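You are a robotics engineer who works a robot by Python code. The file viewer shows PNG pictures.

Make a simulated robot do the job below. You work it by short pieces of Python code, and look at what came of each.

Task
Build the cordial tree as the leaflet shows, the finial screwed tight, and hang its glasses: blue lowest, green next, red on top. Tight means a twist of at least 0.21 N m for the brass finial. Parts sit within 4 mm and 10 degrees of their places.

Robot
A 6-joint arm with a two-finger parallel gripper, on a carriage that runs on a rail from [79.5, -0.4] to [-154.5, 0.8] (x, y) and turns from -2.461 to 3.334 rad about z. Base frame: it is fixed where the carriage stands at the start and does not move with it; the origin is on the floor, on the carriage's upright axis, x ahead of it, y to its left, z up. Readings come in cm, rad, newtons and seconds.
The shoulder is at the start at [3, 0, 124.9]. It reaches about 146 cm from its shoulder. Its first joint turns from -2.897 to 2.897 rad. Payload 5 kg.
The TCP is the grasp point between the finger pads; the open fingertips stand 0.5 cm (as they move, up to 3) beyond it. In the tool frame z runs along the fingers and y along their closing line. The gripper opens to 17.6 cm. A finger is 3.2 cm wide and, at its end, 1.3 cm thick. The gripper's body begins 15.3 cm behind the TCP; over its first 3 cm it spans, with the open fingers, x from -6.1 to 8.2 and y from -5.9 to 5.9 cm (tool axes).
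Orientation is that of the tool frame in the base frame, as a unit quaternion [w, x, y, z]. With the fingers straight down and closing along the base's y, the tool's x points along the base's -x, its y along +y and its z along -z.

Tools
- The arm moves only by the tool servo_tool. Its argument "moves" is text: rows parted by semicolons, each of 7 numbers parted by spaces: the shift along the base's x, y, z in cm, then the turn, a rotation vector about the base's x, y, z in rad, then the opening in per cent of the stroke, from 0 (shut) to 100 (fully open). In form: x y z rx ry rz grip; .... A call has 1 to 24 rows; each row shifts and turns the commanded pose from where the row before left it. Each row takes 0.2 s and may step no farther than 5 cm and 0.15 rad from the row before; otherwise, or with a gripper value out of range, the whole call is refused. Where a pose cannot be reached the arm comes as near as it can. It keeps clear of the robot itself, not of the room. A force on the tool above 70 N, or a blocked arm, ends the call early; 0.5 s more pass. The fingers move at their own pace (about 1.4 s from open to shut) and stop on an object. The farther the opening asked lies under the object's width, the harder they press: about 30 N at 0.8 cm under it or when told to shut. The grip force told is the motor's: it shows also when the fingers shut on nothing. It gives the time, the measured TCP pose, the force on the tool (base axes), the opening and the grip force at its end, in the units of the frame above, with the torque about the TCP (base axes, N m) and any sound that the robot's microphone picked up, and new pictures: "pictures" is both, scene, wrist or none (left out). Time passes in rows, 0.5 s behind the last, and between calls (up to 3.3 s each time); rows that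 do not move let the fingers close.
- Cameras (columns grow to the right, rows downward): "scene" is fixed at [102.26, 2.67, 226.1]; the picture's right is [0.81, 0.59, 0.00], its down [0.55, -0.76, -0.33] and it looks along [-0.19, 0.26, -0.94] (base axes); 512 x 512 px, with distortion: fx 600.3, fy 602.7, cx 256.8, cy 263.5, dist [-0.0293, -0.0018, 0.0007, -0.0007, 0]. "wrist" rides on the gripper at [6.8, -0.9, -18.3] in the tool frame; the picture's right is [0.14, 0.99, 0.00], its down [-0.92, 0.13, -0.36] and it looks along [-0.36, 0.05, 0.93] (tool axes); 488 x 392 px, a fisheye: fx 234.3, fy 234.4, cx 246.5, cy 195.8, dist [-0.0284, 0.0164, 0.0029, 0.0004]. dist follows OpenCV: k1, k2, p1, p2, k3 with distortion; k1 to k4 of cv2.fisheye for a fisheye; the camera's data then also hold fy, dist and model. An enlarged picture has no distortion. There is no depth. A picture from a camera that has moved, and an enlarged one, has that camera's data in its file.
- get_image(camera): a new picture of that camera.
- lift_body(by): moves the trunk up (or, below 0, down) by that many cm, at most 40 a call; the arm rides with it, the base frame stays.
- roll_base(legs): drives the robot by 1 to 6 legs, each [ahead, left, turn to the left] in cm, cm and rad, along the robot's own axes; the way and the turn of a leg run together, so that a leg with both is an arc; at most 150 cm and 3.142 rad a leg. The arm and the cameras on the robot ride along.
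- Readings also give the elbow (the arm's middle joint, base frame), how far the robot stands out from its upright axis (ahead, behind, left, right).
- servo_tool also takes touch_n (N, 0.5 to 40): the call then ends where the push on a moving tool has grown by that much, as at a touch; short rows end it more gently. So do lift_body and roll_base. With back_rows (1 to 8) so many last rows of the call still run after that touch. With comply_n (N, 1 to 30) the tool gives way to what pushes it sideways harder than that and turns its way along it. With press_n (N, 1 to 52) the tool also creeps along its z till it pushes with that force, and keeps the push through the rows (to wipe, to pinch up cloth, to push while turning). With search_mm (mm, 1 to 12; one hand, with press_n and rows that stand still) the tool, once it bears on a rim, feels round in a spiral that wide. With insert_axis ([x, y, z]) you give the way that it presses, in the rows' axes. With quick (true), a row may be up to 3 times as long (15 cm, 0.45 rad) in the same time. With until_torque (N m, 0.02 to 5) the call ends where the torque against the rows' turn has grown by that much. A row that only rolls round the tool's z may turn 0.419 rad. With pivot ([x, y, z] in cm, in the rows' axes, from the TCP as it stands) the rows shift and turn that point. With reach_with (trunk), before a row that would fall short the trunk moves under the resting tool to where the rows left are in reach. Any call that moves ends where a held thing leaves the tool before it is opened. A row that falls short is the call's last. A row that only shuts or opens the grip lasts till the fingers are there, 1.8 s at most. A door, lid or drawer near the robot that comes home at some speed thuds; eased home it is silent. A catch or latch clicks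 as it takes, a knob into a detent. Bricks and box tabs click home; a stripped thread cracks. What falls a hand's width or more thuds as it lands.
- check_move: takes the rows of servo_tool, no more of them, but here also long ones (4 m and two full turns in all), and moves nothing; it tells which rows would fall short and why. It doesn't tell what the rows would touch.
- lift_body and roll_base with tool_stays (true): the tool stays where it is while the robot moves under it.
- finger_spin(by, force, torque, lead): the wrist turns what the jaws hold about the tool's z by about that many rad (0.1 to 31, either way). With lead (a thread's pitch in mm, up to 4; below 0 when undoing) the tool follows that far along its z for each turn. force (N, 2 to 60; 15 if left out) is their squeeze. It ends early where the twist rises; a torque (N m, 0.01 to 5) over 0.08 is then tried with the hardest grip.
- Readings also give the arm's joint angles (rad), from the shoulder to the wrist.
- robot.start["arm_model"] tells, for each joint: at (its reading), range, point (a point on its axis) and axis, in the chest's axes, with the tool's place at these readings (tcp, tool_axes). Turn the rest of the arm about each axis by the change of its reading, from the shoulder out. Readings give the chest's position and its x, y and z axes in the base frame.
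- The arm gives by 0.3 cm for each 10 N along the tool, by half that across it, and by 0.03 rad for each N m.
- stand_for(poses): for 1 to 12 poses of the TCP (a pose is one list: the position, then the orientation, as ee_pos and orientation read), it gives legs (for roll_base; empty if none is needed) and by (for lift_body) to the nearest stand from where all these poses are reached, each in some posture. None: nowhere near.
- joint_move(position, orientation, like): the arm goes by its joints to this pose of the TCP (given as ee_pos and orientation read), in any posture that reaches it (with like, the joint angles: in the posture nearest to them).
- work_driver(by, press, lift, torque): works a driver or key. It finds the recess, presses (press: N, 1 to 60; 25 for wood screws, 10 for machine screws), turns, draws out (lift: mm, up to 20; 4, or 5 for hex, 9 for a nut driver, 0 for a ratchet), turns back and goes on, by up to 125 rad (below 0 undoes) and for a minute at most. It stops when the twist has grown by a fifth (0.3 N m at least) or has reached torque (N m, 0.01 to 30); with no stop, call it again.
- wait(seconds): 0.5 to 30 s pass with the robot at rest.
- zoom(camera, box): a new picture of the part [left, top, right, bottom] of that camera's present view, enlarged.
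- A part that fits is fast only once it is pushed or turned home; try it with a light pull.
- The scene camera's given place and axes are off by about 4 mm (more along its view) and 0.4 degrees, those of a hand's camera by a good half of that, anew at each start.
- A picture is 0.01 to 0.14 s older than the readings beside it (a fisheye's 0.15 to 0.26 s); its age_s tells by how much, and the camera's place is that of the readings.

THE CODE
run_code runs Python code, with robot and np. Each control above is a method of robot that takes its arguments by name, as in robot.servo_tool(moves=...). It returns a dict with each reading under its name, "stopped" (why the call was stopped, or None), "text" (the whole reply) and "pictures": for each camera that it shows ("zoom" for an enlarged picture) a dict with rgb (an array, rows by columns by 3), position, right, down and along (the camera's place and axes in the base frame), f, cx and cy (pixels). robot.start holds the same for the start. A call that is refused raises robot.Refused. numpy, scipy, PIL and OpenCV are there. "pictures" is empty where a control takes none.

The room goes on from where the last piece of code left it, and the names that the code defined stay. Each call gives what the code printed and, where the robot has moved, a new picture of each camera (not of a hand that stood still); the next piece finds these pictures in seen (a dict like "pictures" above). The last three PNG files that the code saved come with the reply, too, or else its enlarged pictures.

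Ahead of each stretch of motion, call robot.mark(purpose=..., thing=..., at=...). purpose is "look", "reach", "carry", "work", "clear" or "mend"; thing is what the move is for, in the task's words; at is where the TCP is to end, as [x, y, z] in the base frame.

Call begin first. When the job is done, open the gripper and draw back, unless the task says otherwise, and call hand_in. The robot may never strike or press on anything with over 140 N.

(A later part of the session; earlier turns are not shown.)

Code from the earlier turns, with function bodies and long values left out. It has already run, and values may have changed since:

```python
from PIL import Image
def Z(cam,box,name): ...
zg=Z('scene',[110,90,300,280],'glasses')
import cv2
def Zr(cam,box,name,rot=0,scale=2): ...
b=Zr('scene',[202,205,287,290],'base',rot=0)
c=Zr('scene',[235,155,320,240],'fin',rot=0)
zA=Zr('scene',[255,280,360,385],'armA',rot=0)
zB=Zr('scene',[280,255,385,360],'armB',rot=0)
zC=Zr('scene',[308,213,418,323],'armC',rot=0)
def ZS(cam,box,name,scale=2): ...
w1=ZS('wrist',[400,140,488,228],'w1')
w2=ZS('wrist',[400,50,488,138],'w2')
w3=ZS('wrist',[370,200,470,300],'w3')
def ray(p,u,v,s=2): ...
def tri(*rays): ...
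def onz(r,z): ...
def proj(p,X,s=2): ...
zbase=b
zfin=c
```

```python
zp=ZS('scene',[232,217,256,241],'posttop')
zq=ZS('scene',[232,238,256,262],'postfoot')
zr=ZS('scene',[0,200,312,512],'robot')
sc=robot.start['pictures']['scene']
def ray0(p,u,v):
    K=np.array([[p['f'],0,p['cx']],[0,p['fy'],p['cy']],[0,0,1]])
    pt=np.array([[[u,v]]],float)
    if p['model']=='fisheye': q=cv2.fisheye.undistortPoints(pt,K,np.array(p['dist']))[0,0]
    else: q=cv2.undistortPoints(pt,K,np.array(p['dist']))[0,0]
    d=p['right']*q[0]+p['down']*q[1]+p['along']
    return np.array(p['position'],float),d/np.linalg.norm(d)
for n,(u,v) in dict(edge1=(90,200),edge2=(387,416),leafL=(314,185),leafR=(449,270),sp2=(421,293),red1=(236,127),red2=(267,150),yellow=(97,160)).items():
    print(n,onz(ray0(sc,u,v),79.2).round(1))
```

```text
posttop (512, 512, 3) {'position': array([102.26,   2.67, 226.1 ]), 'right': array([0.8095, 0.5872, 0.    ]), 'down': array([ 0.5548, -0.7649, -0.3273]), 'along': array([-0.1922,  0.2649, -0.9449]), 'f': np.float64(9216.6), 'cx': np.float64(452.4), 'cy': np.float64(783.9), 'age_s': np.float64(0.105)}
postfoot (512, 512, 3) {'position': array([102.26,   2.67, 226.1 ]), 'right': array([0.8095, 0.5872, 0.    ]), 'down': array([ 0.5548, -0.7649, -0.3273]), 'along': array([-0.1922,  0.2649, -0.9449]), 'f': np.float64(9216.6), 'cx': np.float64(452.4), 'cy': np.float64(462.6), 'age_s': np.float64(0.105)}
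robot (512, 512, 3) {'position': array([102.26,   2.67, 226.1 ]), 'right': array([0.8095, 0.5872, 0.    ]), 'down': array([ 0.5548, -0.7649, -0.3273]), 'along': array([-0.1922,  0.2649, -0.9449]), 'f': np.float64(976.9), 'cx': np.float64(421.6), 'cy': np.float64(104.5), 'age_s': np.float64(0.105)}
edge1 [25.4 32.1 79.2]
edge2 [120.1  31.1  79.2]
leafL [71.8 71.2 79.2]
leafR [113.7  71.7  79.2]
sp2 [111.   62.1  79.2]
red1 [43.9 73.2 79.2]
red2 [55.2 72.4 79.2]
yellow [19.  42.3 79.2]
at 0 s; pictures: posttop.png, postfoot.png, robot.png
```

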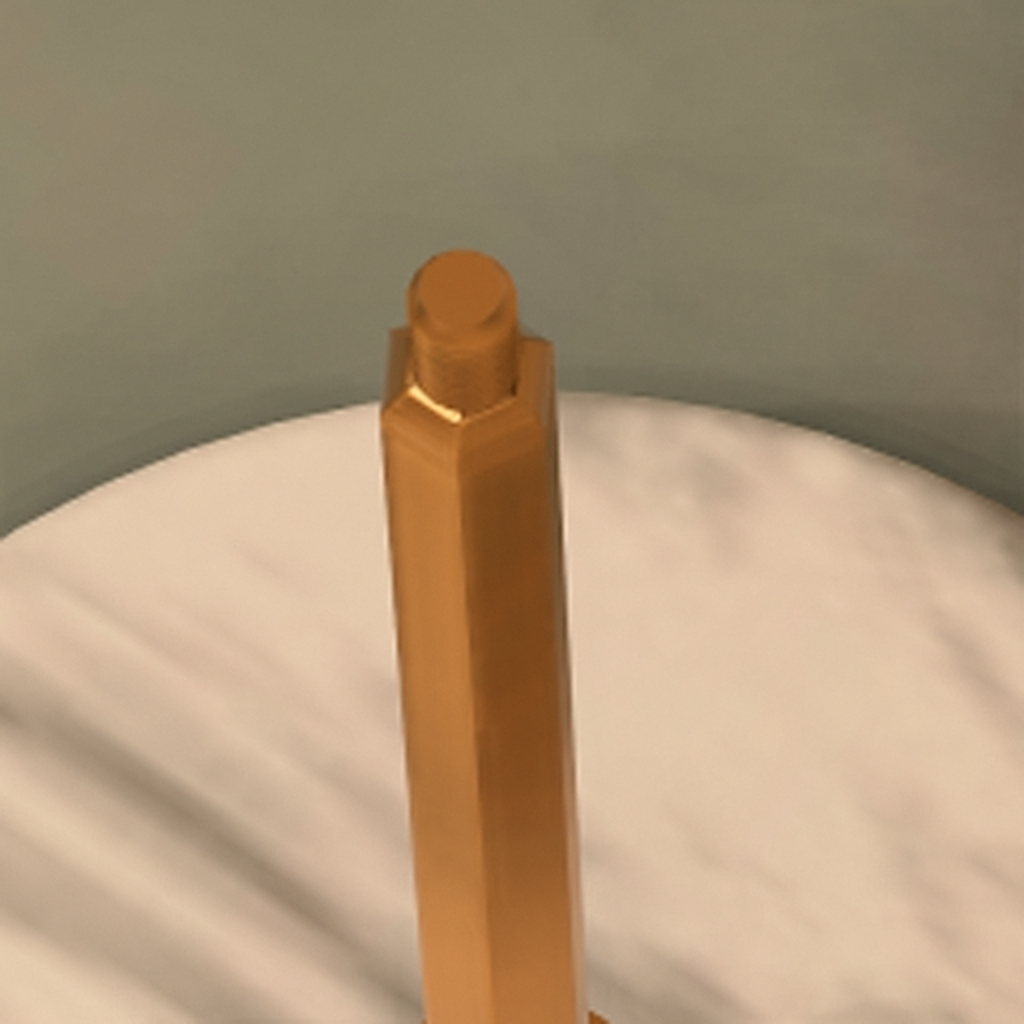

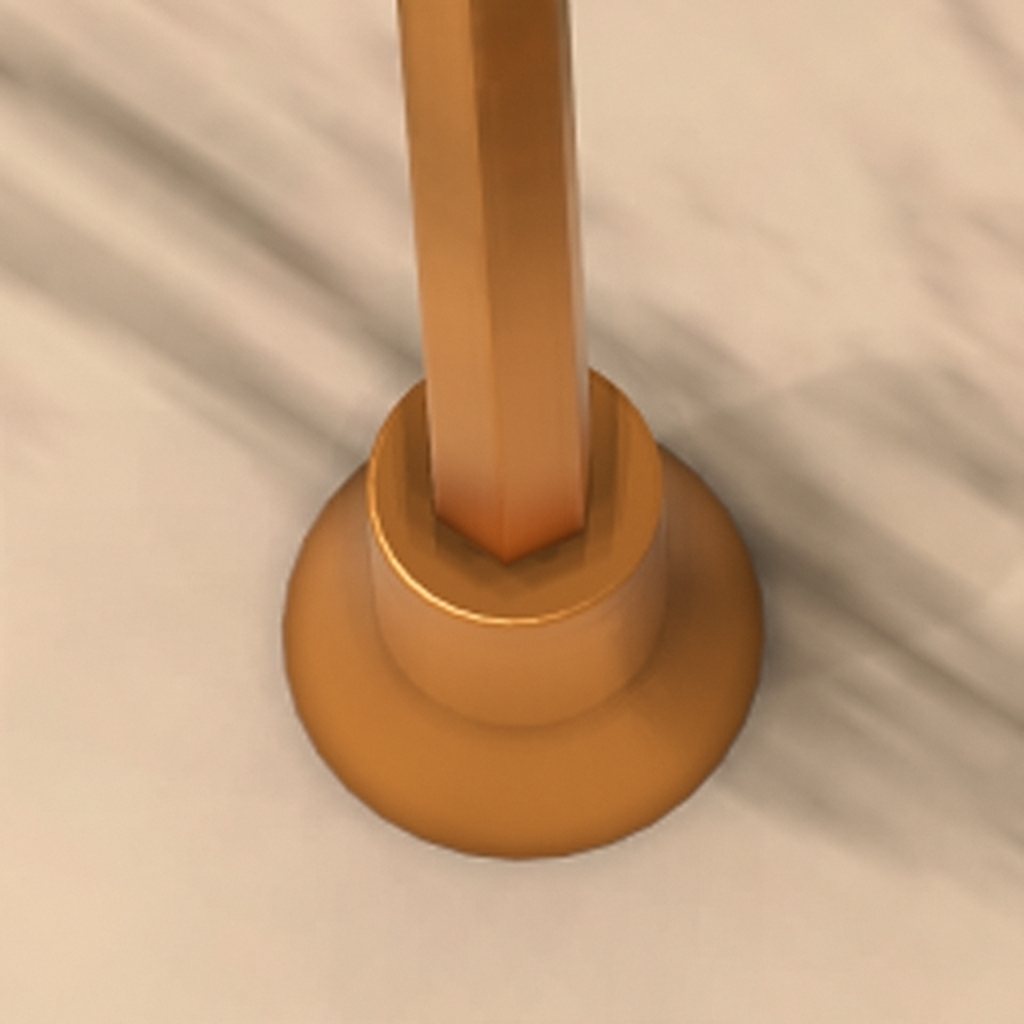

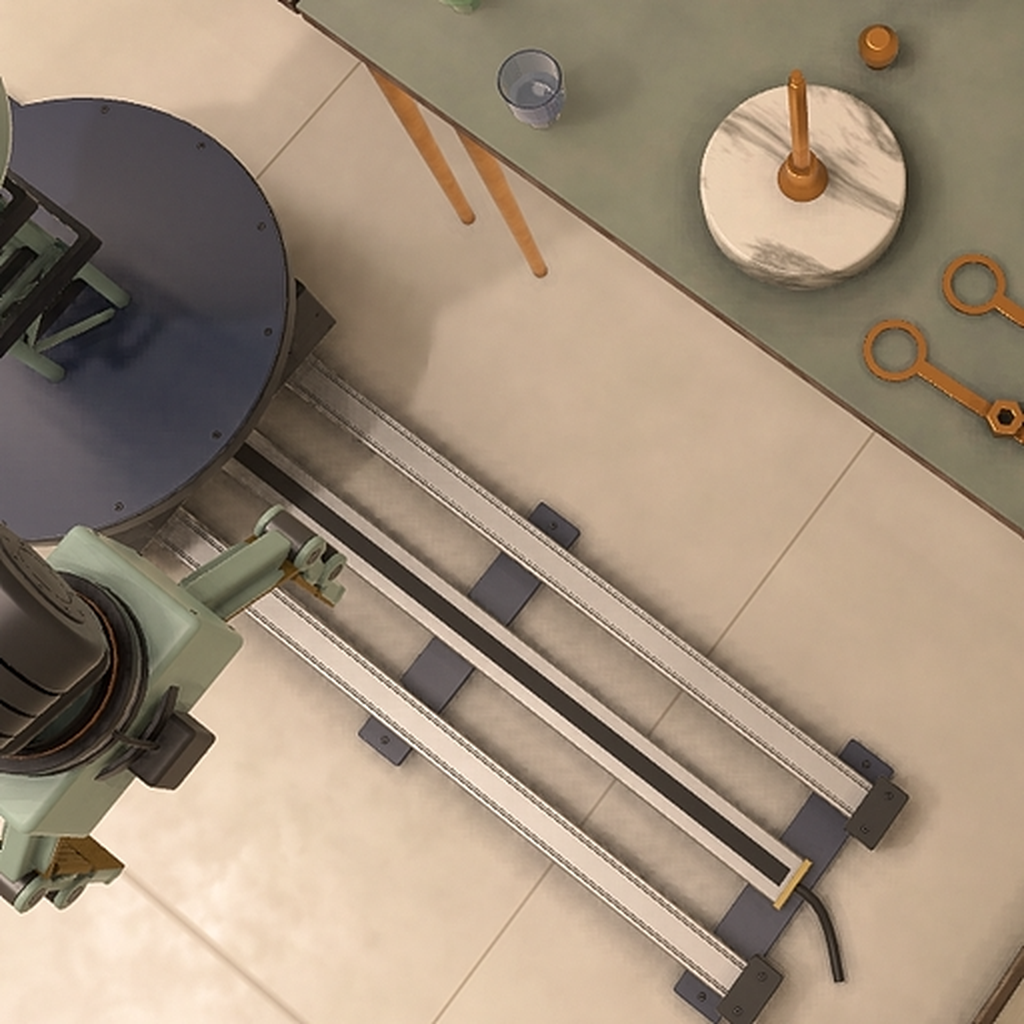

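```python
V=[onz(ray(zq,*uv),86.55) for uv in [(436,514),(506,563),(584,527)]]
print(np.round(V,3))
cen=V[0]+V[2]-V[1];print('centre',cen)
cen=(onz(ray(zq,368,487),86.55)+onz(ray(zq,663,487),86.55))/2;print('collar centre',cen, np.linalg.norm(onz(ray(zq,368,487),86.55)-onz(ray(zq,663,487),86.55)))
for a_,b_ in [(0,1),(1,2),(0,2)]:
    d=V[b_]-V[a_];print(np.degrees(np.arctan2(d[1],d[0])),np.linalg.norm(d))
# top
print('thread top',onz(ray(zp,462,289),103.8), np.linalg.norm(onz(ray(zp,408,300),103.7)-onz(ray(zp,518,300),103.7)))
V=[onz(ray(zp,*uv),102.2) for uv in [(408,392),(461,421),(516,393)]]
for a_,b_ in [(0,1),(1,2),(0,2)]:
    d=V[b_]-V[a_];print(np.degrees(np.arctan2(d[1],d[0])),np.linalg.norm(d))
# arms
def arm(p,r1,r2,h):
    a_=onz(ray(p,*r1),79.55);b_=onz(ray(p,*r2),79.55);d=b_-a_
    print('mid',((a_+b_)/2).round(2),'len',np.linalg.norm(d).round(2),'ang',np.degrees(np.arctan2(d[1],d[0])).round(2),'hub',onz(ray(p,*h),81.25).round(2))
arm(zA,(172,263),(833,697),(504,461))
arm(zB,(165,309),(809,755),(490,511))
arm(zC,(141,483),(866,503),(513,472))
def dist(p,a_,b_,z): return np.linalg.norm(onz(ray(p,*a_),z)-onz(ray(p,*b_),z)).round(3)
print('ring outer',dist(zC,(53,483),(229,483),79.55),'inner',dist(zC,(76,483),(207,483),79.55),'hub AF',dist(zC,(466,472),(559,472),81.25),'hole AF',dist(zC,(490,472),(536,472),81.25),'bar w',dist(zC,(340,468),(339,508),79.55))
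print('spacer D',dist(zfin,(493,338),(607,338),84.28),'hole',dist(zfin,(516,338),(584,338),84.28))
print('finial D',dist(zfin,(318,692),(466,692),82.3),'top',dist(zfin,(350,672),(433,672),83.26),'neck',dist(zfin,(345,755),(432,755),79.3))
print('base D',dist(zbase,(133,592),(891,592),82.7))
print('glass D',dist(zg,(223*2,234*2),(275*2,234*2),86.15))
```

```text
[[68.741 42.415 86.55 ]
 [69.449 42.407 86.55 ]
 [69.775 43.027 86.55 ]]
centre [69.06744181 43.03419877 86.55      ]
collar centre [69.12307003 42.97939701 86.55      ] 2.383311319207653
-0.6165466359730697 0.7075376903419427
62.22217539640325 0.6997453287022529
30.609013854111932 1.2009465834728104
thread top [ 69.08224532  42.96839454 103.8       ] 0.7919247080949002
5.456310439960238 0.4495584398335558
64.89938221788648 0.4552214841326045
35.38257508674317 0.7857568198469481
mid [92.49 37.07 79.55] len 20.11 ang 1.67 hub [92.48 37.1  81.25]
mid [94.42 44.68 79.55] len 20.1 ang -0.36 hub [94.39 44.7  81.25]
mid [94.85 59.21 79.55] len 20.15 ang 34.28 hub [94.83 59.23 81.25]
ring outer 4.902 inner 3.649 hub AF 2.562 hole AF 1.267 bar w 1.18
spacer D 2.487 hole 1.484
finial D 3.217 top 1.794 neck 1.924
base D 16.001
glass D 5.032
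at 0 s; pictures: none, as the robot has not moved
```

```python
from scipy.spatial.transform import Rotation as Rot
R0=np.array([[-1,0,0],[0,1,0],[0,0,-1.]])
def Rpsi(psi): return Rot.from_euler('z',psi,degrees=True).as_matrix()@R0
def quat(psi):
    q=Rot.from_matrix(Rpsi(psi)).as_quat();return [q[3],q[0],q[1],q[2]]
def Rof(r):
    q=r['orientation'];return Rot.from_quat([q[1],q[2],q[3],q[0]]).as_matrix()
def yaw_of(r):
    R=Rof(r);return np.degrees(np.arctan2(-R[0,1],R[1,1]))
poses=[[92.5,37,83]+quat(30),[94.8,59.2,83]+quat(4),[111,62,84]+quat(30),[111,62,100]+quat(30),[69,43,112]+quat(0),[69,43,90]+quat(0),[36.2,40.5,86]+quat(0),[34.4,49.5,86]+quat(0),[44,73,86]+quat(0),[36.2,40.5,105]+quat(0)]
print(robot.stand_for(poses=[[float(x) for x in p] for p in poses]))
f1=ZS('wrist',[40,150,160,270],'f1')
f2=ZS('wrist',[325,170,445,290],'f2')
f3=ZS('scene',[40,335,125,420],'f3')
```

```text
{'stopped': None, 'text': 'legs: None\nby: None', 'legs': None, 'by': None, 'pictures': {}}
f1 (488, 488, 3) {'position': array([ 60.78, -11.96, 129.53]), 'right': array([-1.380e-01,  9.904e-01, -3.000e-04]), 'down': array([0.9225, 0.1286, 0.364 ]), 'along': array([ 0.3606,  0.0499, -0.9314]), 'f': np.float64(532.8), 'cx': np.float64(695.2), 'cy': np.float64(193.6), 'age_s': np.float64(0.168)}
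f2 (488, 488, 3) {'position': array([ 60.78, -11.96, 129.53]), 'right': array([-1.380e-01,  9.904e-01, -3.000e-04]), 'down': array([0.9225, 0.1286, 0.364 ]), 'along': array([ 0.3606,  0.0499, -0.9314]), 'f': np.float64(539.1), 'cx': np.float64(-189.2), 'cy': np.float64(123.9), 'age_s': np.float64(0.168)}
f3 (512, 512, 3) {'position': array([102.26,   2.67, 226.1 ]), 'right': array([0.8095, 0.5872, 0.    ]), 'down': array([ 0.5548, -0.7649, -0.3273]), 'along': array([-0.1922,  0.2649, -0.9449]), 'f': np.float64(3582.7), 'cx': np.float64(1299.6), 'cy': np.float64(-424.0), 'age_s': np.float64(0.105)}
at 0 s; pictures: scene, wrist, f1.png, f2.png, f3.png
```

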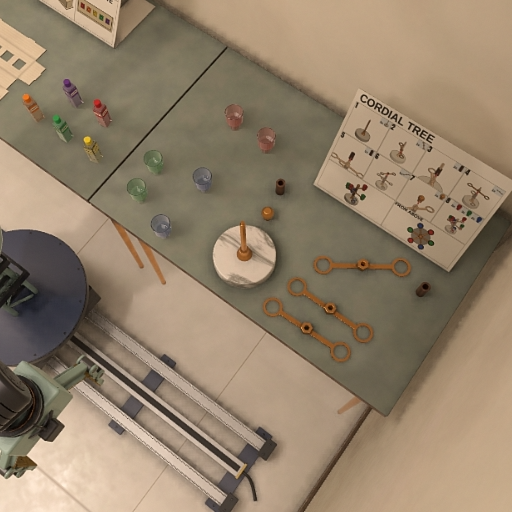

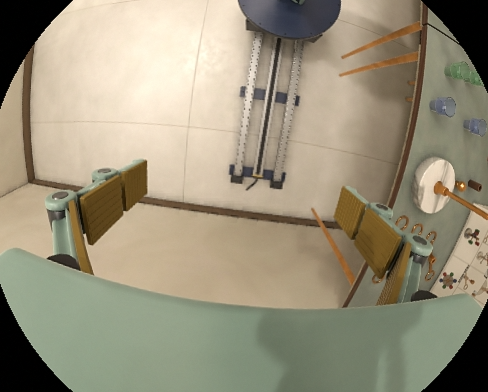

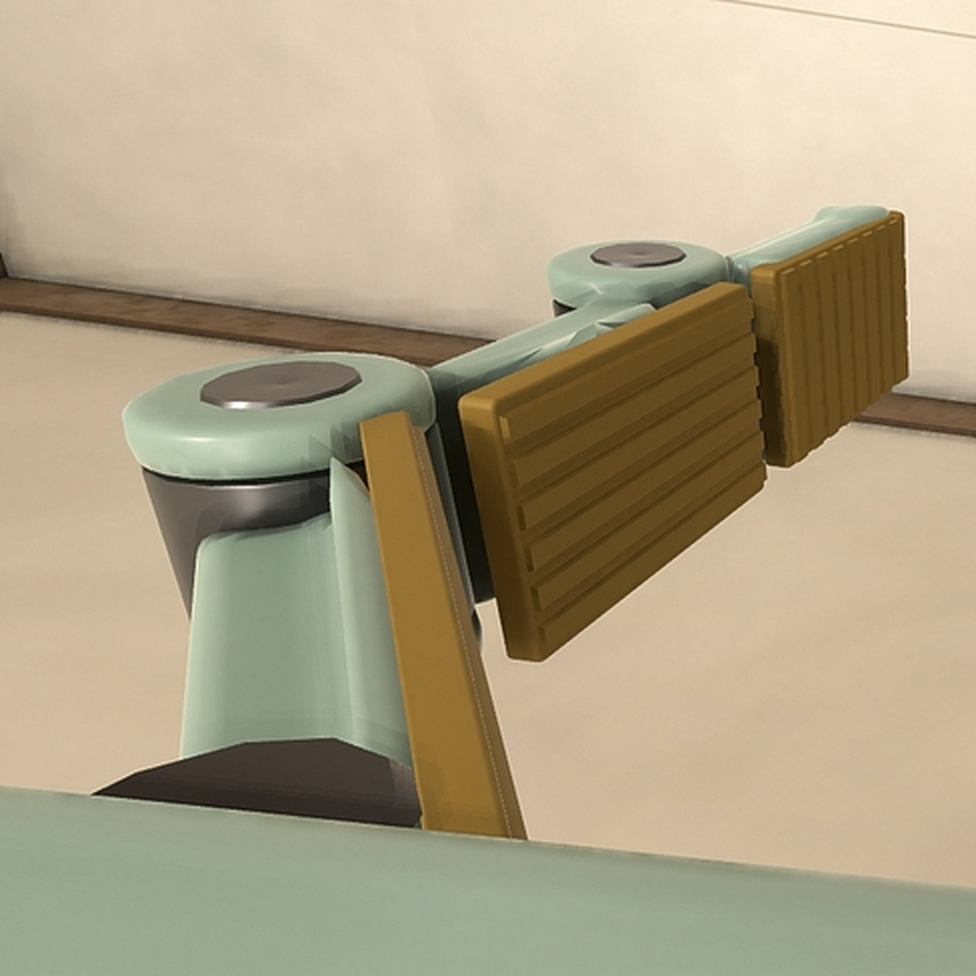

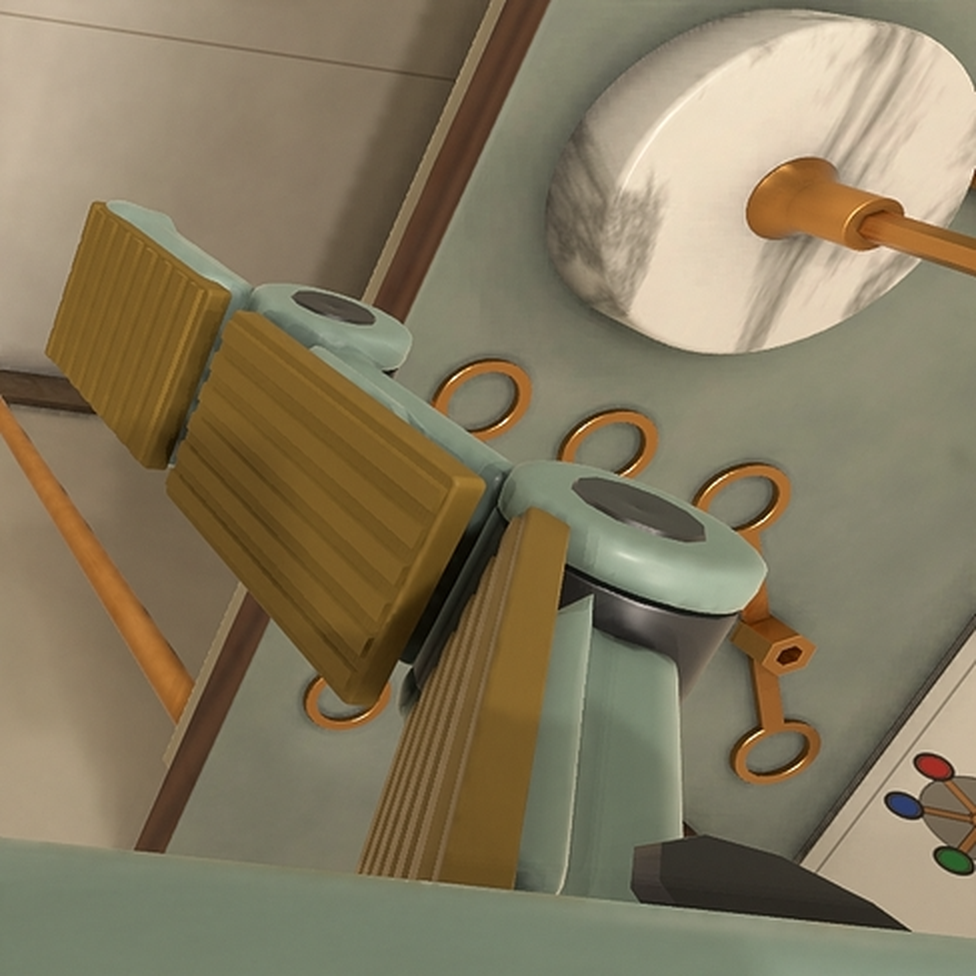

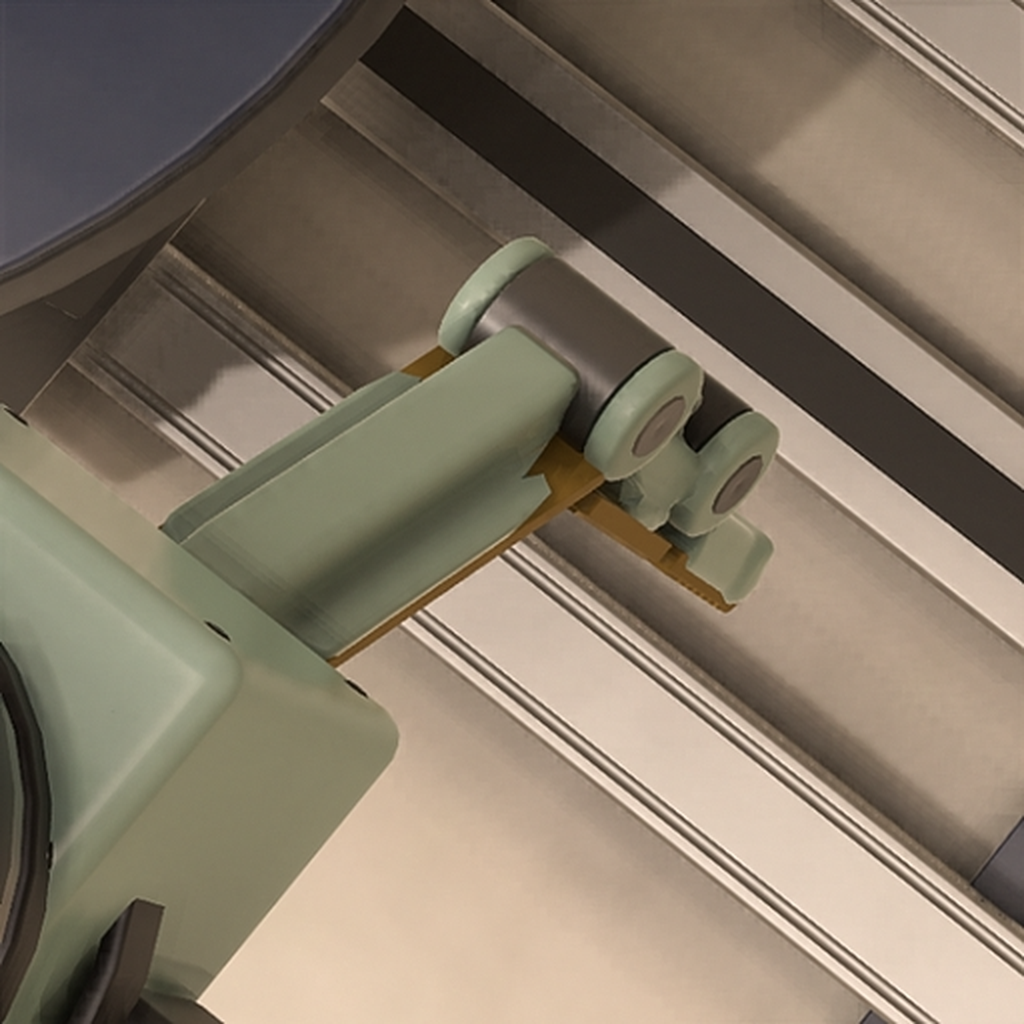

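```python
def SF(ps): 
    r=robot.stand_for(poses=[[float(x) for x in p] for p in ps]);return r['legs'],r['by']
for i,p in enumerate(poses): print(i,p[:3],SF([p]))
print('0-5',SF(poses[:6]))
print('0,1,4,5',SF([poses[i] for i in (0,1,4,5)]))
print('0,1,4-9',SF([poses[i] for i in (0,1,4,5,6,7,8,9)]))
print('4-9',SF(poses[4:]))
st=robot.start
Rt=Rof(st);Pt=np.array(st['ee_pos'])
def totool(r,st=st):
    o,d=r;R=Rof(st);return R.T@(o-np.array(st['ee_pos'])),R.T@d
def ony(r,y):
    o,d=r;return o+d*(y-o[1])/d[1]
def onx(r,x):
    o,d=r;return o+d*(x-o[0])/d[0]
print('cam in tool',totool(ray(f1,0,0))[0])
for n,p,uv,y in [('L tip near',f1,(904,213),-8.8),('L tip far',f1,(909,376),-8.8),('L base near',f1,(775,266),-8.8),('L base far',f1,(790,466),-8.8),('R tip near',f2,(92,203),8.8),('R tip far',f2,(46,354),8.8),('R base near',f2,(210,290),8.8),('R base far',f2,(148,467),8.8)]:
    print(n,ony(totool(ray(p,*uv)),y).round(2))
```

```text
0 [92.5, 37, 83] ([[8.03, -0.04, 0.0]], 0.0)
1 [94.8, 59.2, 83] ([[23.03, -0.13, 0.0]], 0.0)
2 [111, 62, 84] ([[45.0, -0.25, 0.0]], 0.0)
3 [111, 62, 100] ([[45.0, -0.25, 0.0]], 0.0)
4 [69, 43, 112] ([], 0.0)
5 [69, 43, 90] ([], 0.0)
6 [36.2, 40.5, 86] ([], 0.0)
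7 [34.4, 49.5, 86] ([], 0.0)
8 [44, 73, 86] ([], 0.0)
9 [36.2, 40.5, 105] ([], 10.0)
0-5 ([[45.0, -0.25, 0.0], [0.0, 0.0, 0.524]], 0.0)
0,1,4,5 ([[15.53, -0.08, 0.0]], 0.0)
0,1,4-9 ([[15.53, -0.08, 0.0]], 10.0)
4-9 ([], 10.0)
cam in tool [  6.79626644  -0.8        -18.12644373]
L tip near [ 1.62 -8.8   0.57]
L tip far [-1.51 -8.8   0.59]
L base near [ 1.78 -8.8  -3.65]
L base far [-1.35 -8.8  -3.65]
R tip near [1.48 8.8  0.95]
R tip far [-1.67  8.8   0.89]
R base near [ 1.59  8.8  -3.33]
R base far [-1.48  8.8  -3.41]
at 0 s; pictures: scene, wrist
```

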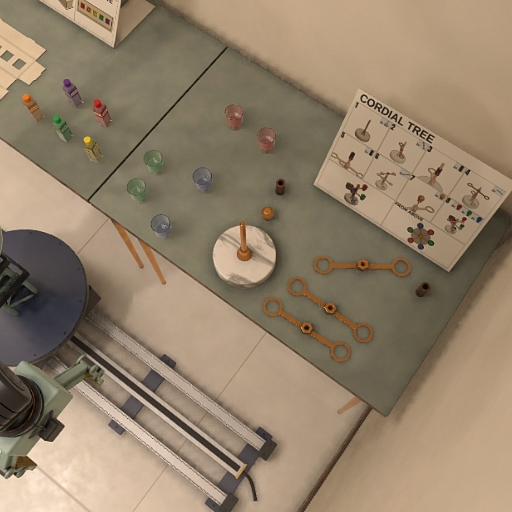

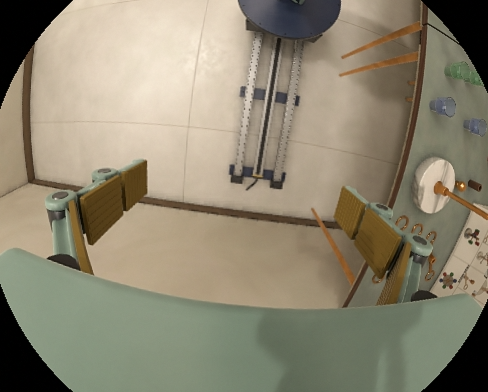

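```python
P0=np.array(st['ee_pos'])
def CM(pts,psi=0):
    rows=[];cur=np.array(last['ee_pos']);cy=yaw_of(last)
    for p in pts:
        d=np.array(p[:3])-cur;cur=np.array(p[:3],float)
        y=p[3] if len(p)>3 else cy
        rows.append(f"{d[0]:.2f} {d[1]:.2f} {d[2]:.2f} 0 0 {np.radians(y-cy):.3f} 30");cy=y
    return robot.check_move(moves='; '.join(rows))['text']
last=st
for p in [(92.5,37,83,30),(94.8,59.2,83,4),(86,62,84,30),(81,62,84,30),(36.2,40.5,105,0),(11.2,40.5,86,0),(11.2,40.5,100,0),(6,40.5,100,0),(44,43,112,0),(39,43,112,0),(34,43,115,0)]:
    print(p,CM([(p[0],p[1],111.4,p[3]),p]))
t1=ZS('wrist',[200,0,400,120],'t1')
```

```text
(92.5, 37, 83, 30) every row is in reach
(94.8, 59.2, 83, 4) every row is in reach
(86, 62, 84, 30) every row is in reach
(81, 62, 84, 30) every row is in reach
(36.2, 40.5, 105, 0) would fall short: row 1, 2 (row 1: the arm would meet the robot's body; short by 14.5 cm and 0.0 rad; the last pose is in reach with the trunk moved by 5.0 cm; with reach_with the robot looks for a place from which the rows are in reach)
(11.2, 40.5, 86, 0) would fall short: row 1, 2 (row 1: joint 3 at its end (1 is at the shoulder); short by 38.4 cm and 0.0 rad; the last pose is in reach with the trunk moved by 10.0 cm; with reach_with the robot looks for a place from which the rows are in reach)
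(11.2, 40.5, 100, 0) would fall short: row 1, 2 (row 1: joint 3 at its end (1 is at the shoulder); short by 38.4 cm and 0.0 rad; no clear posture reaches the last pose from here; it does with the tool turned by [-0.367, 0.367, 0.0] rad about the base axes; with reach_with the robot looks for a place from which the rows are in reach)
(6, 40.5, 100, 0) would fall short: row 1, 2 (row 1: joint 3 at its end (1 is at the shoulder); short by 45.1 cm and 0.0 rad; no clear posture reaches the last pose from here; it does with the tool turned by [0.0, 0.524, 0.0] rad about the base axes; with reach_with the robot looks for a place from which the rows are in reach)
(44, 43, 112, 0) would fall short: row 1, 2 (row 1: the arm would meet the robot's body; short by 11.7 cm and 0.0 rad; the last pose is in reach with the trunk moved by 10.0 cm; with reach_with the robot looks for a place from which the rows are in reach)
(39, 43, 112, 0) would fall short: row 1, 2 (row 1: the arm would meet the robot's body; short by 15.3 cm and 0.0 rad; the last pose is in reach with the trunk moved by 10.0 cm; with reach_with the robot looks for a place from which the rows are in reach)
(34, 43, 115, 0) would fall short: row 1, 2 (row 1: the arm would meet the robot's body; short by 17.7 cm and 0.0 rad; no clear posture reaches the last pose from here; it does with the tool turned by [-0.367, 0.367, 0.0] rad about the base axes; with reach_with the robot looks for a place from which the rows are in reach)
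t1 (488, 488, 3) {'position': array([ 60.78, -11.96, 129.53]), 'right': array([-1.380e-01,  9.904e-01, -3.000e-04]), 'down': array([0.9225, 0.1286, 0.364 ]), 'along': array([ 0.3606,  0.0499, -0.9314]), 'f': np.float64(349.7), 'cx': np.float64(95.3), 'cy': np.float64(553.7), 'age_s': np.float64(0.168)}
at 0 s; pictures: scene, wrist, t1.png
```

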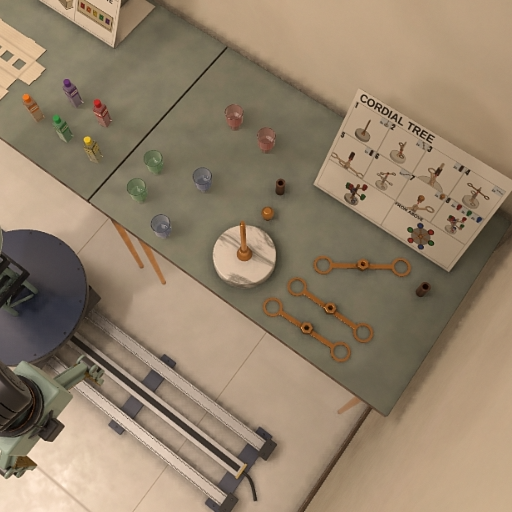

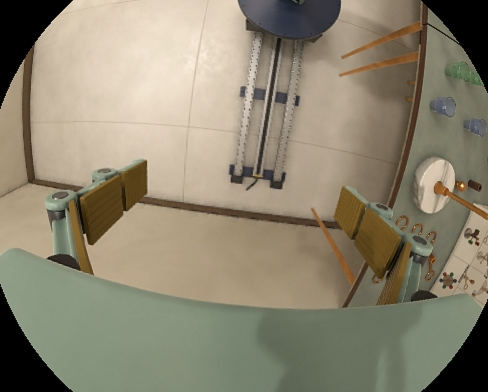

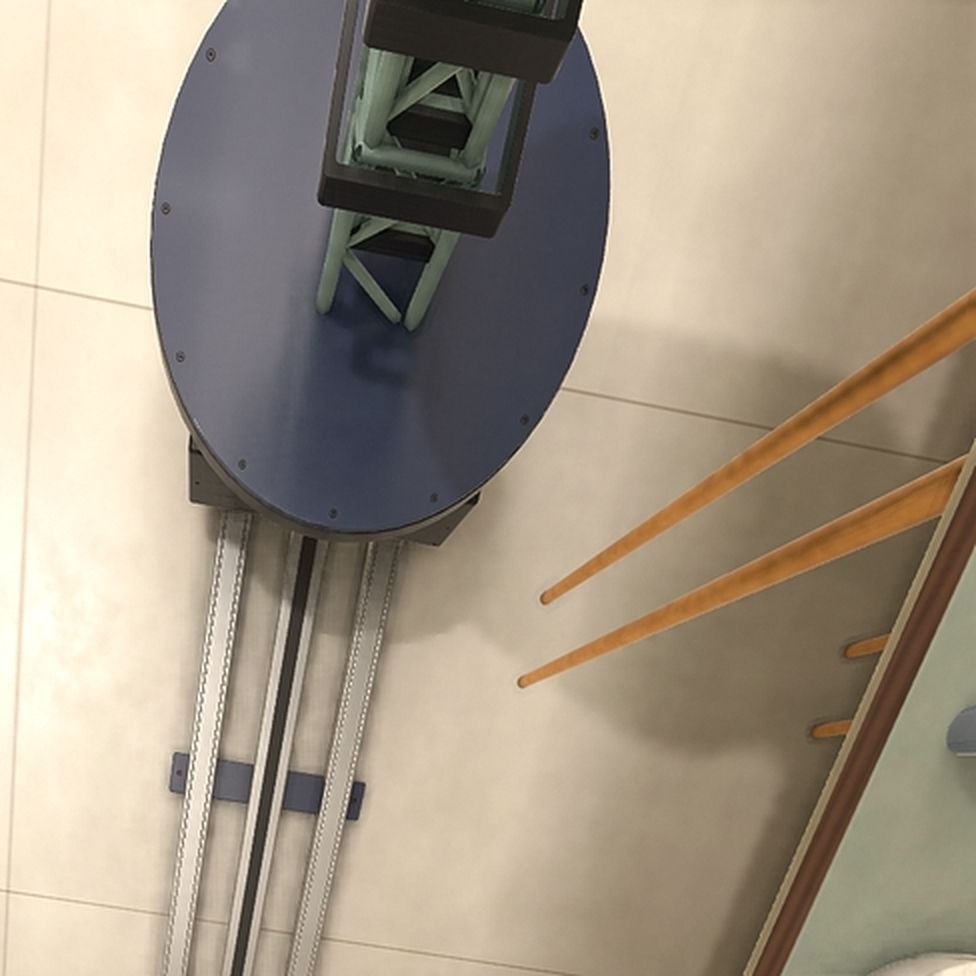

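```python
for xc in (20,24,28):
  for lift in (0,8,13):
    out=[]
    for psi in (0,60,-60):
        t=CM([(75,43,111.4-lift,psi),(69-xc,43,115-lift,psi),(69-xc,43,90-lift,psi)])
        out.append('ok' if t.startswith('every') else t[18:90])
    t=CM([(80,50,111.4-lift,30),(111-xc,62,100-lift,30),(111-xc,62,83-lift,30)])
    print(xc,lift,out,'| sp2','ok' if t.startswith('every') else t[18:100])
```

```text
20 0 ["row 2, 3 (row 2: the arm would meet the robot's body; short by 5.0 cm an", "row 2, 3 (row 2: the arm would meet the robot's body; short by 5.0 cm an", "row 2, 3 (row 2: the arm would meet the robot's body; short by 5.0 cm an"] | sp2 ok
20 8 ['ok', 'ok', 'ok'] | sp2 ok
20 13 ['ok', 'ok', 'ok'] | sp2 ok
24 0 ["row 2, 3 (row 2: the arm would meet the robot's body; short by 9.0 cm an", "row 2, 3 (row 2: the arm would meet the robot's body; short by 9.0 cm an", "row 2, 3 (row 2: the arm would meet the robot's body; short by 9.0 cm an"] | sp2 ok
24 8 ["row 2 (row 2: the arm would meet the robot's body; short by 0.9 cm and 0", "row 2 (row 2: the arm would meet the robot's body; short by 0.9 cm and 0", "row 2 (row 2: the arm would meet the robot's body; short by 0.9 cm and 0"] | sp2 ok
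24 13 ['ok', 'ok', 'ok'] | sp2 ok
28 0 ["row 2, 3 (row 2: the arm would meet the robot's body; short by 12.5 cm a", "row 2, 3 (row 2: the arm would meet the robot's body; short by 12.5 cm a", "row 2, 3 (row 2: the arm would meet the robot's body; short by 12.5 cm a"] | sp2 ok
28 8 ["row 2 (row 2: the arm would meet the robot's body; short by 4.5 cm and 0", "row 2 (row 2: the arm would meet the robot's body; short by 4.5 cm and 0", "row 2 (row 2: the arm would meet the robot's body; short by 4.5 cm and 0"] | sp2 ok
28 13 ['ok', 'ok', 'ok'] | sp2 ok
at 0 s; pictures: scene, wrist
```

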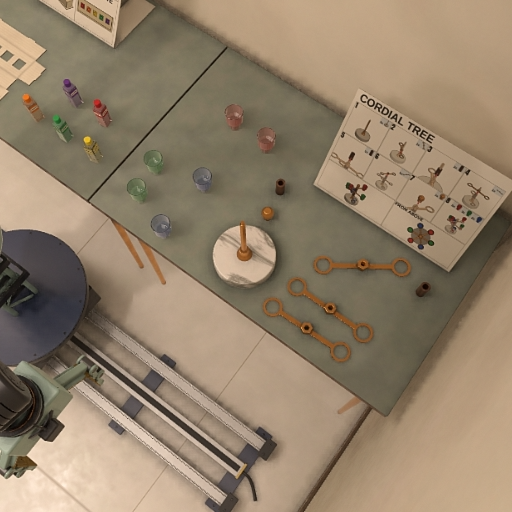

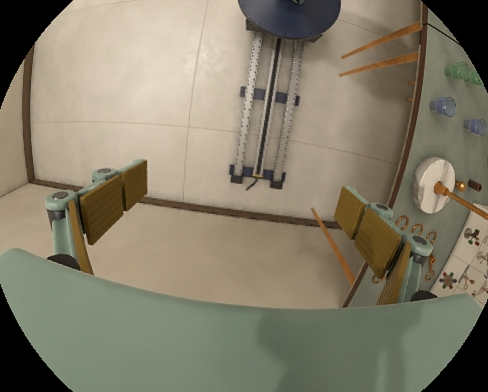

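```python
LOG=[]
def show(r):
    print('t',r['clock'],'pos',r['ee_pos'],'yaw %.2f'%yaw_of(r),'q',r['orientation'],'F',r['force'],'T',r['ft_torque'],'gap',r['finger_gap'],'gf',r['finger_force'],'stop',r['stopped'])
    ex=[k for k in r if k not in st and k not in('pictures',)]
    for k in ex: print('  ',k,r[k])
def rounded(pts,rad):
    pts=[np.array(p,float) for p in pts];out=[pts[0]]
    for i in range(1,len(pts)-1):
        a,b,c=pts[i-1],pts[i],pts[i+1]
        la,lc=np.linalg.norm(b-a),np.linalg.norm(c-b)
        rr=rad[i-1] if isinstance(rad,(list,tuple)) else rad
        ra=min(rr,la*(1.0 if i==1 else 0.5));rc=min(rr,lc*(1.0 if i==len(pts)-2 else 0.5))
        p0=b+(a-b)/la*ra;p2=b+(c-b)/lc*rc
        for t in np.linspace(0,1,25): out.append((1-t)**2*p0+2*t*(1-t)*b+t*t*p2)
    out.append(pts[-1]);return np.array(out)
def plan(pts,psi,grip,rad=8,vmax=4.6,acc=1.5,rot_span=(0,1),grip0=None,grip_from=0,start=None,psi0=None,nmin=1):
    s0=np.array(last['ee_pos'],float) if start is None else np.array(start,float)
    P=rounded([s0]+list(pts),rad)
    S=np.r_[0,np.cumsum(np.linalg.norm(np.diff(P,axis=0),axis=1))];L=S[-1]
    y0=CMD['psi'] if psi0 is None else psi0;dpsi=np.radians(psi-y0)
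    for n in range(nmin,80):
        k=np.arange(n);v=np.minimum(vmax,np.minimum((k+0.7)*acc,(n-k-0.4)*acc))
        if v.sum()<L: continue
        v=v*L/v.sum();s=np.r_[0,np.cumsum(v)]
        t=np.clip((np.arange(n+1)/n-rot_span[0])/(rot_span[1]-rot_span[0]),0,1)
        w=0.5*t+0.5*(3*t*t-2*t**3)
        if np.abs(np.diff(w)*dpsi).max()<=0.145: break
    Q=np.stack([np.interp(s,S,P[:,j]) for j in range(3)],1)
    rows=[]
    for i in range(n):
        g=grip if (grip0 is None or i>=grip_from*n) else grip0
        rows.append(list(Q[i+1]-Q[i])+[0,0,(w[i+1]-w[i])*dpsi,g])
    return rows
def fmt(rows): return '; '.join(' '.join('%.4f'%x for x in r) for r in rows)
CMD={'psi':0.0}
def run(rows,pictures='none',**kw):
    global last
    for i in range(0,len(rows),24):
        part=rows[i:i+24]
        r=robot.servo_tool(moves=fmt(part),pictures=pictures,**kw)
        CMD['psi']+=np.degrees(sum(x[5] for x in part))
        last=r;LOG.append(r);show(r)
        if r['stopped']: break
    return r
robot.mark(purpose='reach',thing='lowest arm',at=[92.5,37.1,90])
last=robot.roll_base(legs=[[22,0,0]]);show(last)
last=robot.lift_body(by=12,tool_stays=True);show(last)
print(last['text'])
rows=plan([(92.5,37.1,100),(92.5,37.1,90)],31.7,26,rad=[14])
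print(len(rows),robot.check_move(moves=fmt(rows))['text'])
```

```text
t 1.9 pos [88.72, -11.31, 111.38] yaw -0.00 q [-0.001, 0.0, 1.0, 0.0] F [-0.4, -0.3, 1.0] T [-0.02, 0.05, -0.01] gap 17.58 gf 0.1 stop None
t 4.3 pos [88.83, -11.29, 111.28] yaw -0.00 q [-0.001, 0.0, 1.0, 0.0] F [-0.2, 0.1, 0.9] T [0.02, -0.05, -0.03] gap 17.58 gf 0.0 stop None
clock: 4.3
ee_pos: [88.83, -11.29, 111.28]
orientation: [-0.001, 0.0, 1.0, 0.0]
force: [-0.2, 0.1, 0.9]
ft_torque: [0.02, -0.05, -0.03]
finger_gap: 17.58
finger_force: 0.0
joint angles: [0.171, 0.644, 0.0, 2.087, 0.0, 0.41, -0.171]
elbow: [66.33, -7.49, 185.85]
trunk travel left (down, up): [-33.6, 1.4]
robot x, y, heading: [21.27, -0.04, -0.002]
stands out: [81.3, 198.8, 38.6, 24.7]
chest position: [21.23, 0.01, 136.67]
chest axes: [[1.0, -0.0002, 0.0001], [0.0002, 1.0, 0.0], [-0.0001, 0.0, 1.0]]
16 every row is in reach
at 4 s; pictures: scene, wrist
```

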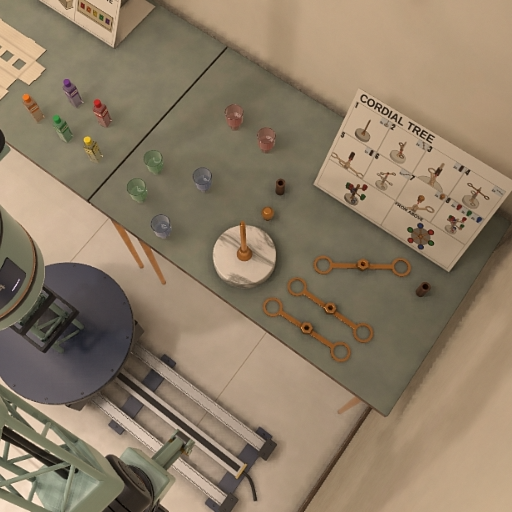

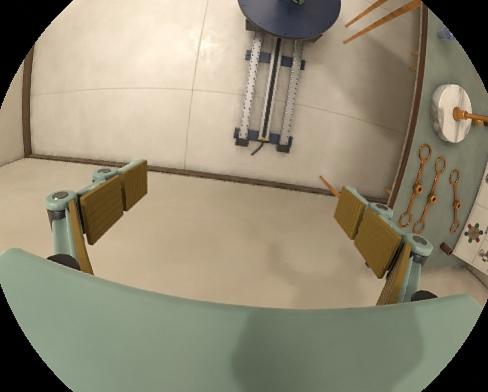

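```python
VIEWS={}
def snap(name,box,cam='wrist',save=True,scale=2):
    r=robot.zoom(camera=cam,box=box);p=r['pictures']['zoom'];p['state']=last;p['cam']=cam
    VIEWS[name]=p
    if save:
        h,w=p['rgb'].shape[:2]
        Image.fromarray(p['rgb']).resize((w*scale,h*scale),Image.LANCZOS).save(name+'.png')
    return p
p=snap('s1_arms',[392,140,488,236],save=False)
print(p['position'],np.round(Rof(last).T@(p['position']-last['ee_pos']),2))
snap('s1_base',[408,72,488,152],save=False)
r=run(rows)
p=snap('a_mid',[166,110,326,270])
print(p['position'],np.round(Rof(last).T@(p['position']-last['ee_pos']),2))
```

```text
[ 82.11 -12.16 129.6 ] [  6.76  -0.87 -18.31]
t 8.0 pos [92.21, 37.12, 90.14] yaw 31.80 q [0.0, -0.274, 0.962, -0.001] F [-0.4, -0.7, -0.7] T [0.01, -0.01, -0.01] gap 4.59 gf 0.0 stop None
   joints allow a turn about the tool's z of [2.967, -2.967]
[ 86.94  33.   108.43] [  6.66  -0.76 -18.28]
at 8 s; pictures: scene, wrist, a_mid.png
```

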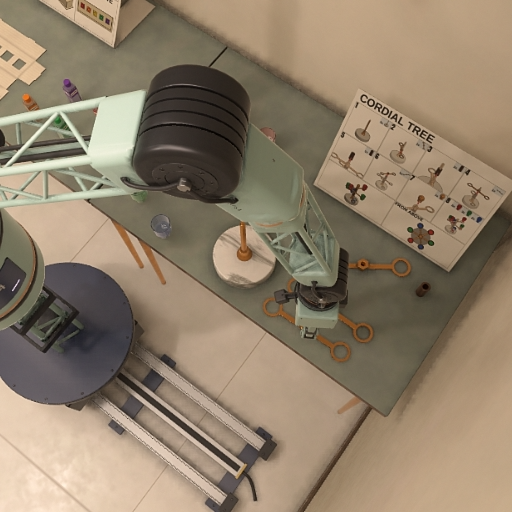

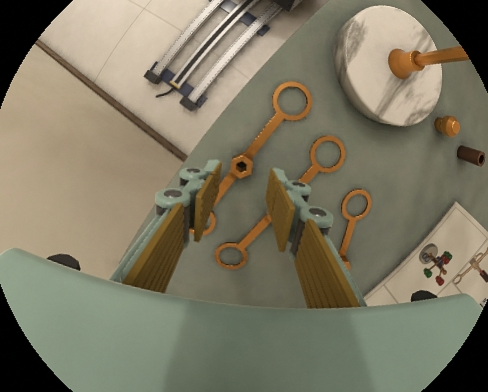

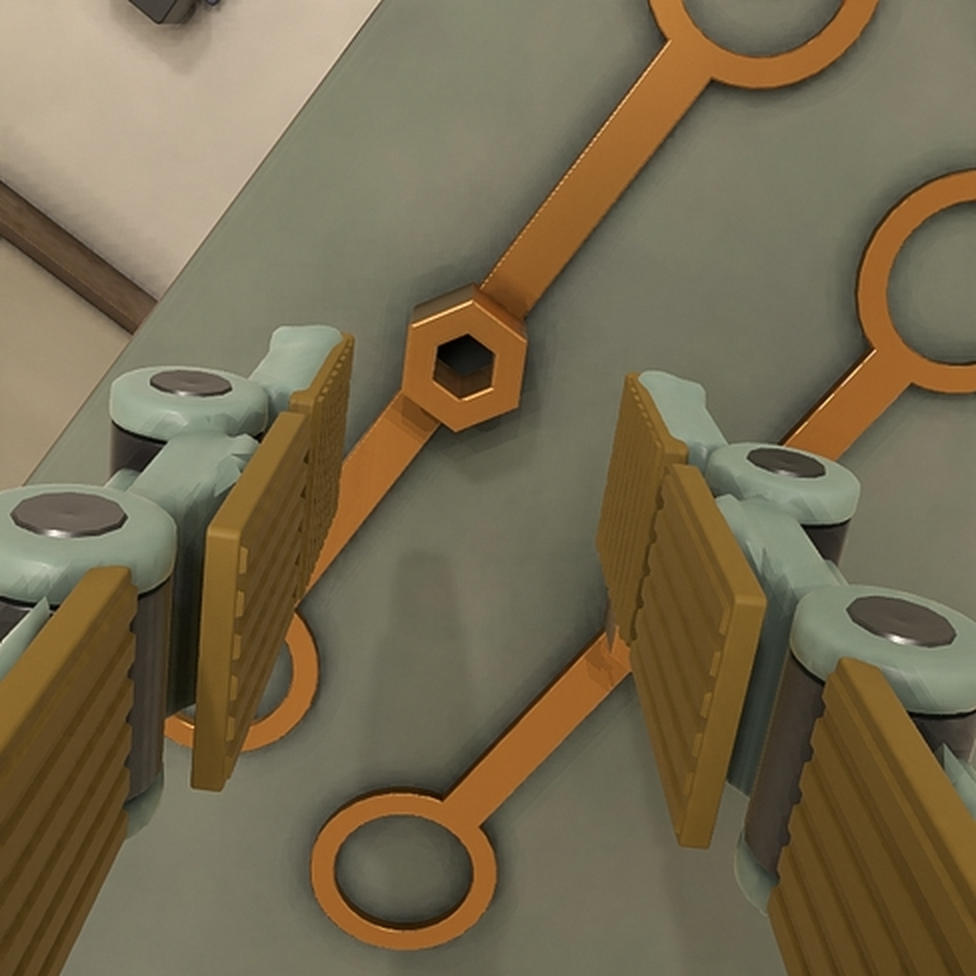

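```python
CT=np.array([6.8,-0.9,-18.3])
def camR(p): return np.stack([p['right'],p['down'],p['along']],1)
RC0=np.array([[0.14,0.99,0],[-0.92,0.13,-0.36],[-0.36,0.05,0.93]]).T
for k in ('s1_arms','a_mid'):
    p=VIEWS[k];print((Rof(p['state']).T@camR(p)).T.round(4))
g=robot.get_image(camera='wrist');print(g['text'],g['pictures']['wrist']['position'])
p=snap('a_tipL',[200,140,265,205]);print(p['position'])
p=snap('a_tipR',[245,155,310,220])
p=snap('a_post',[380,10,488,118])
```

```text
[[ 0.1391  0.9903  0.0015]
 [-0.9222  0.1301 -0.3643]
 [-0.361   0.0493  0.9313]]
[[ 0.1382  0.9904  0.0024]
 [-0.9232  0.1297 -0.3619]
 [-0.3588  0.0478  0.9322]]
taken [ 86.94  33.   108.43]
[ 86.94  33.   108.43]
at 8 s; pictures: a_tipL.png, a_tipR.png, a_post.png
```

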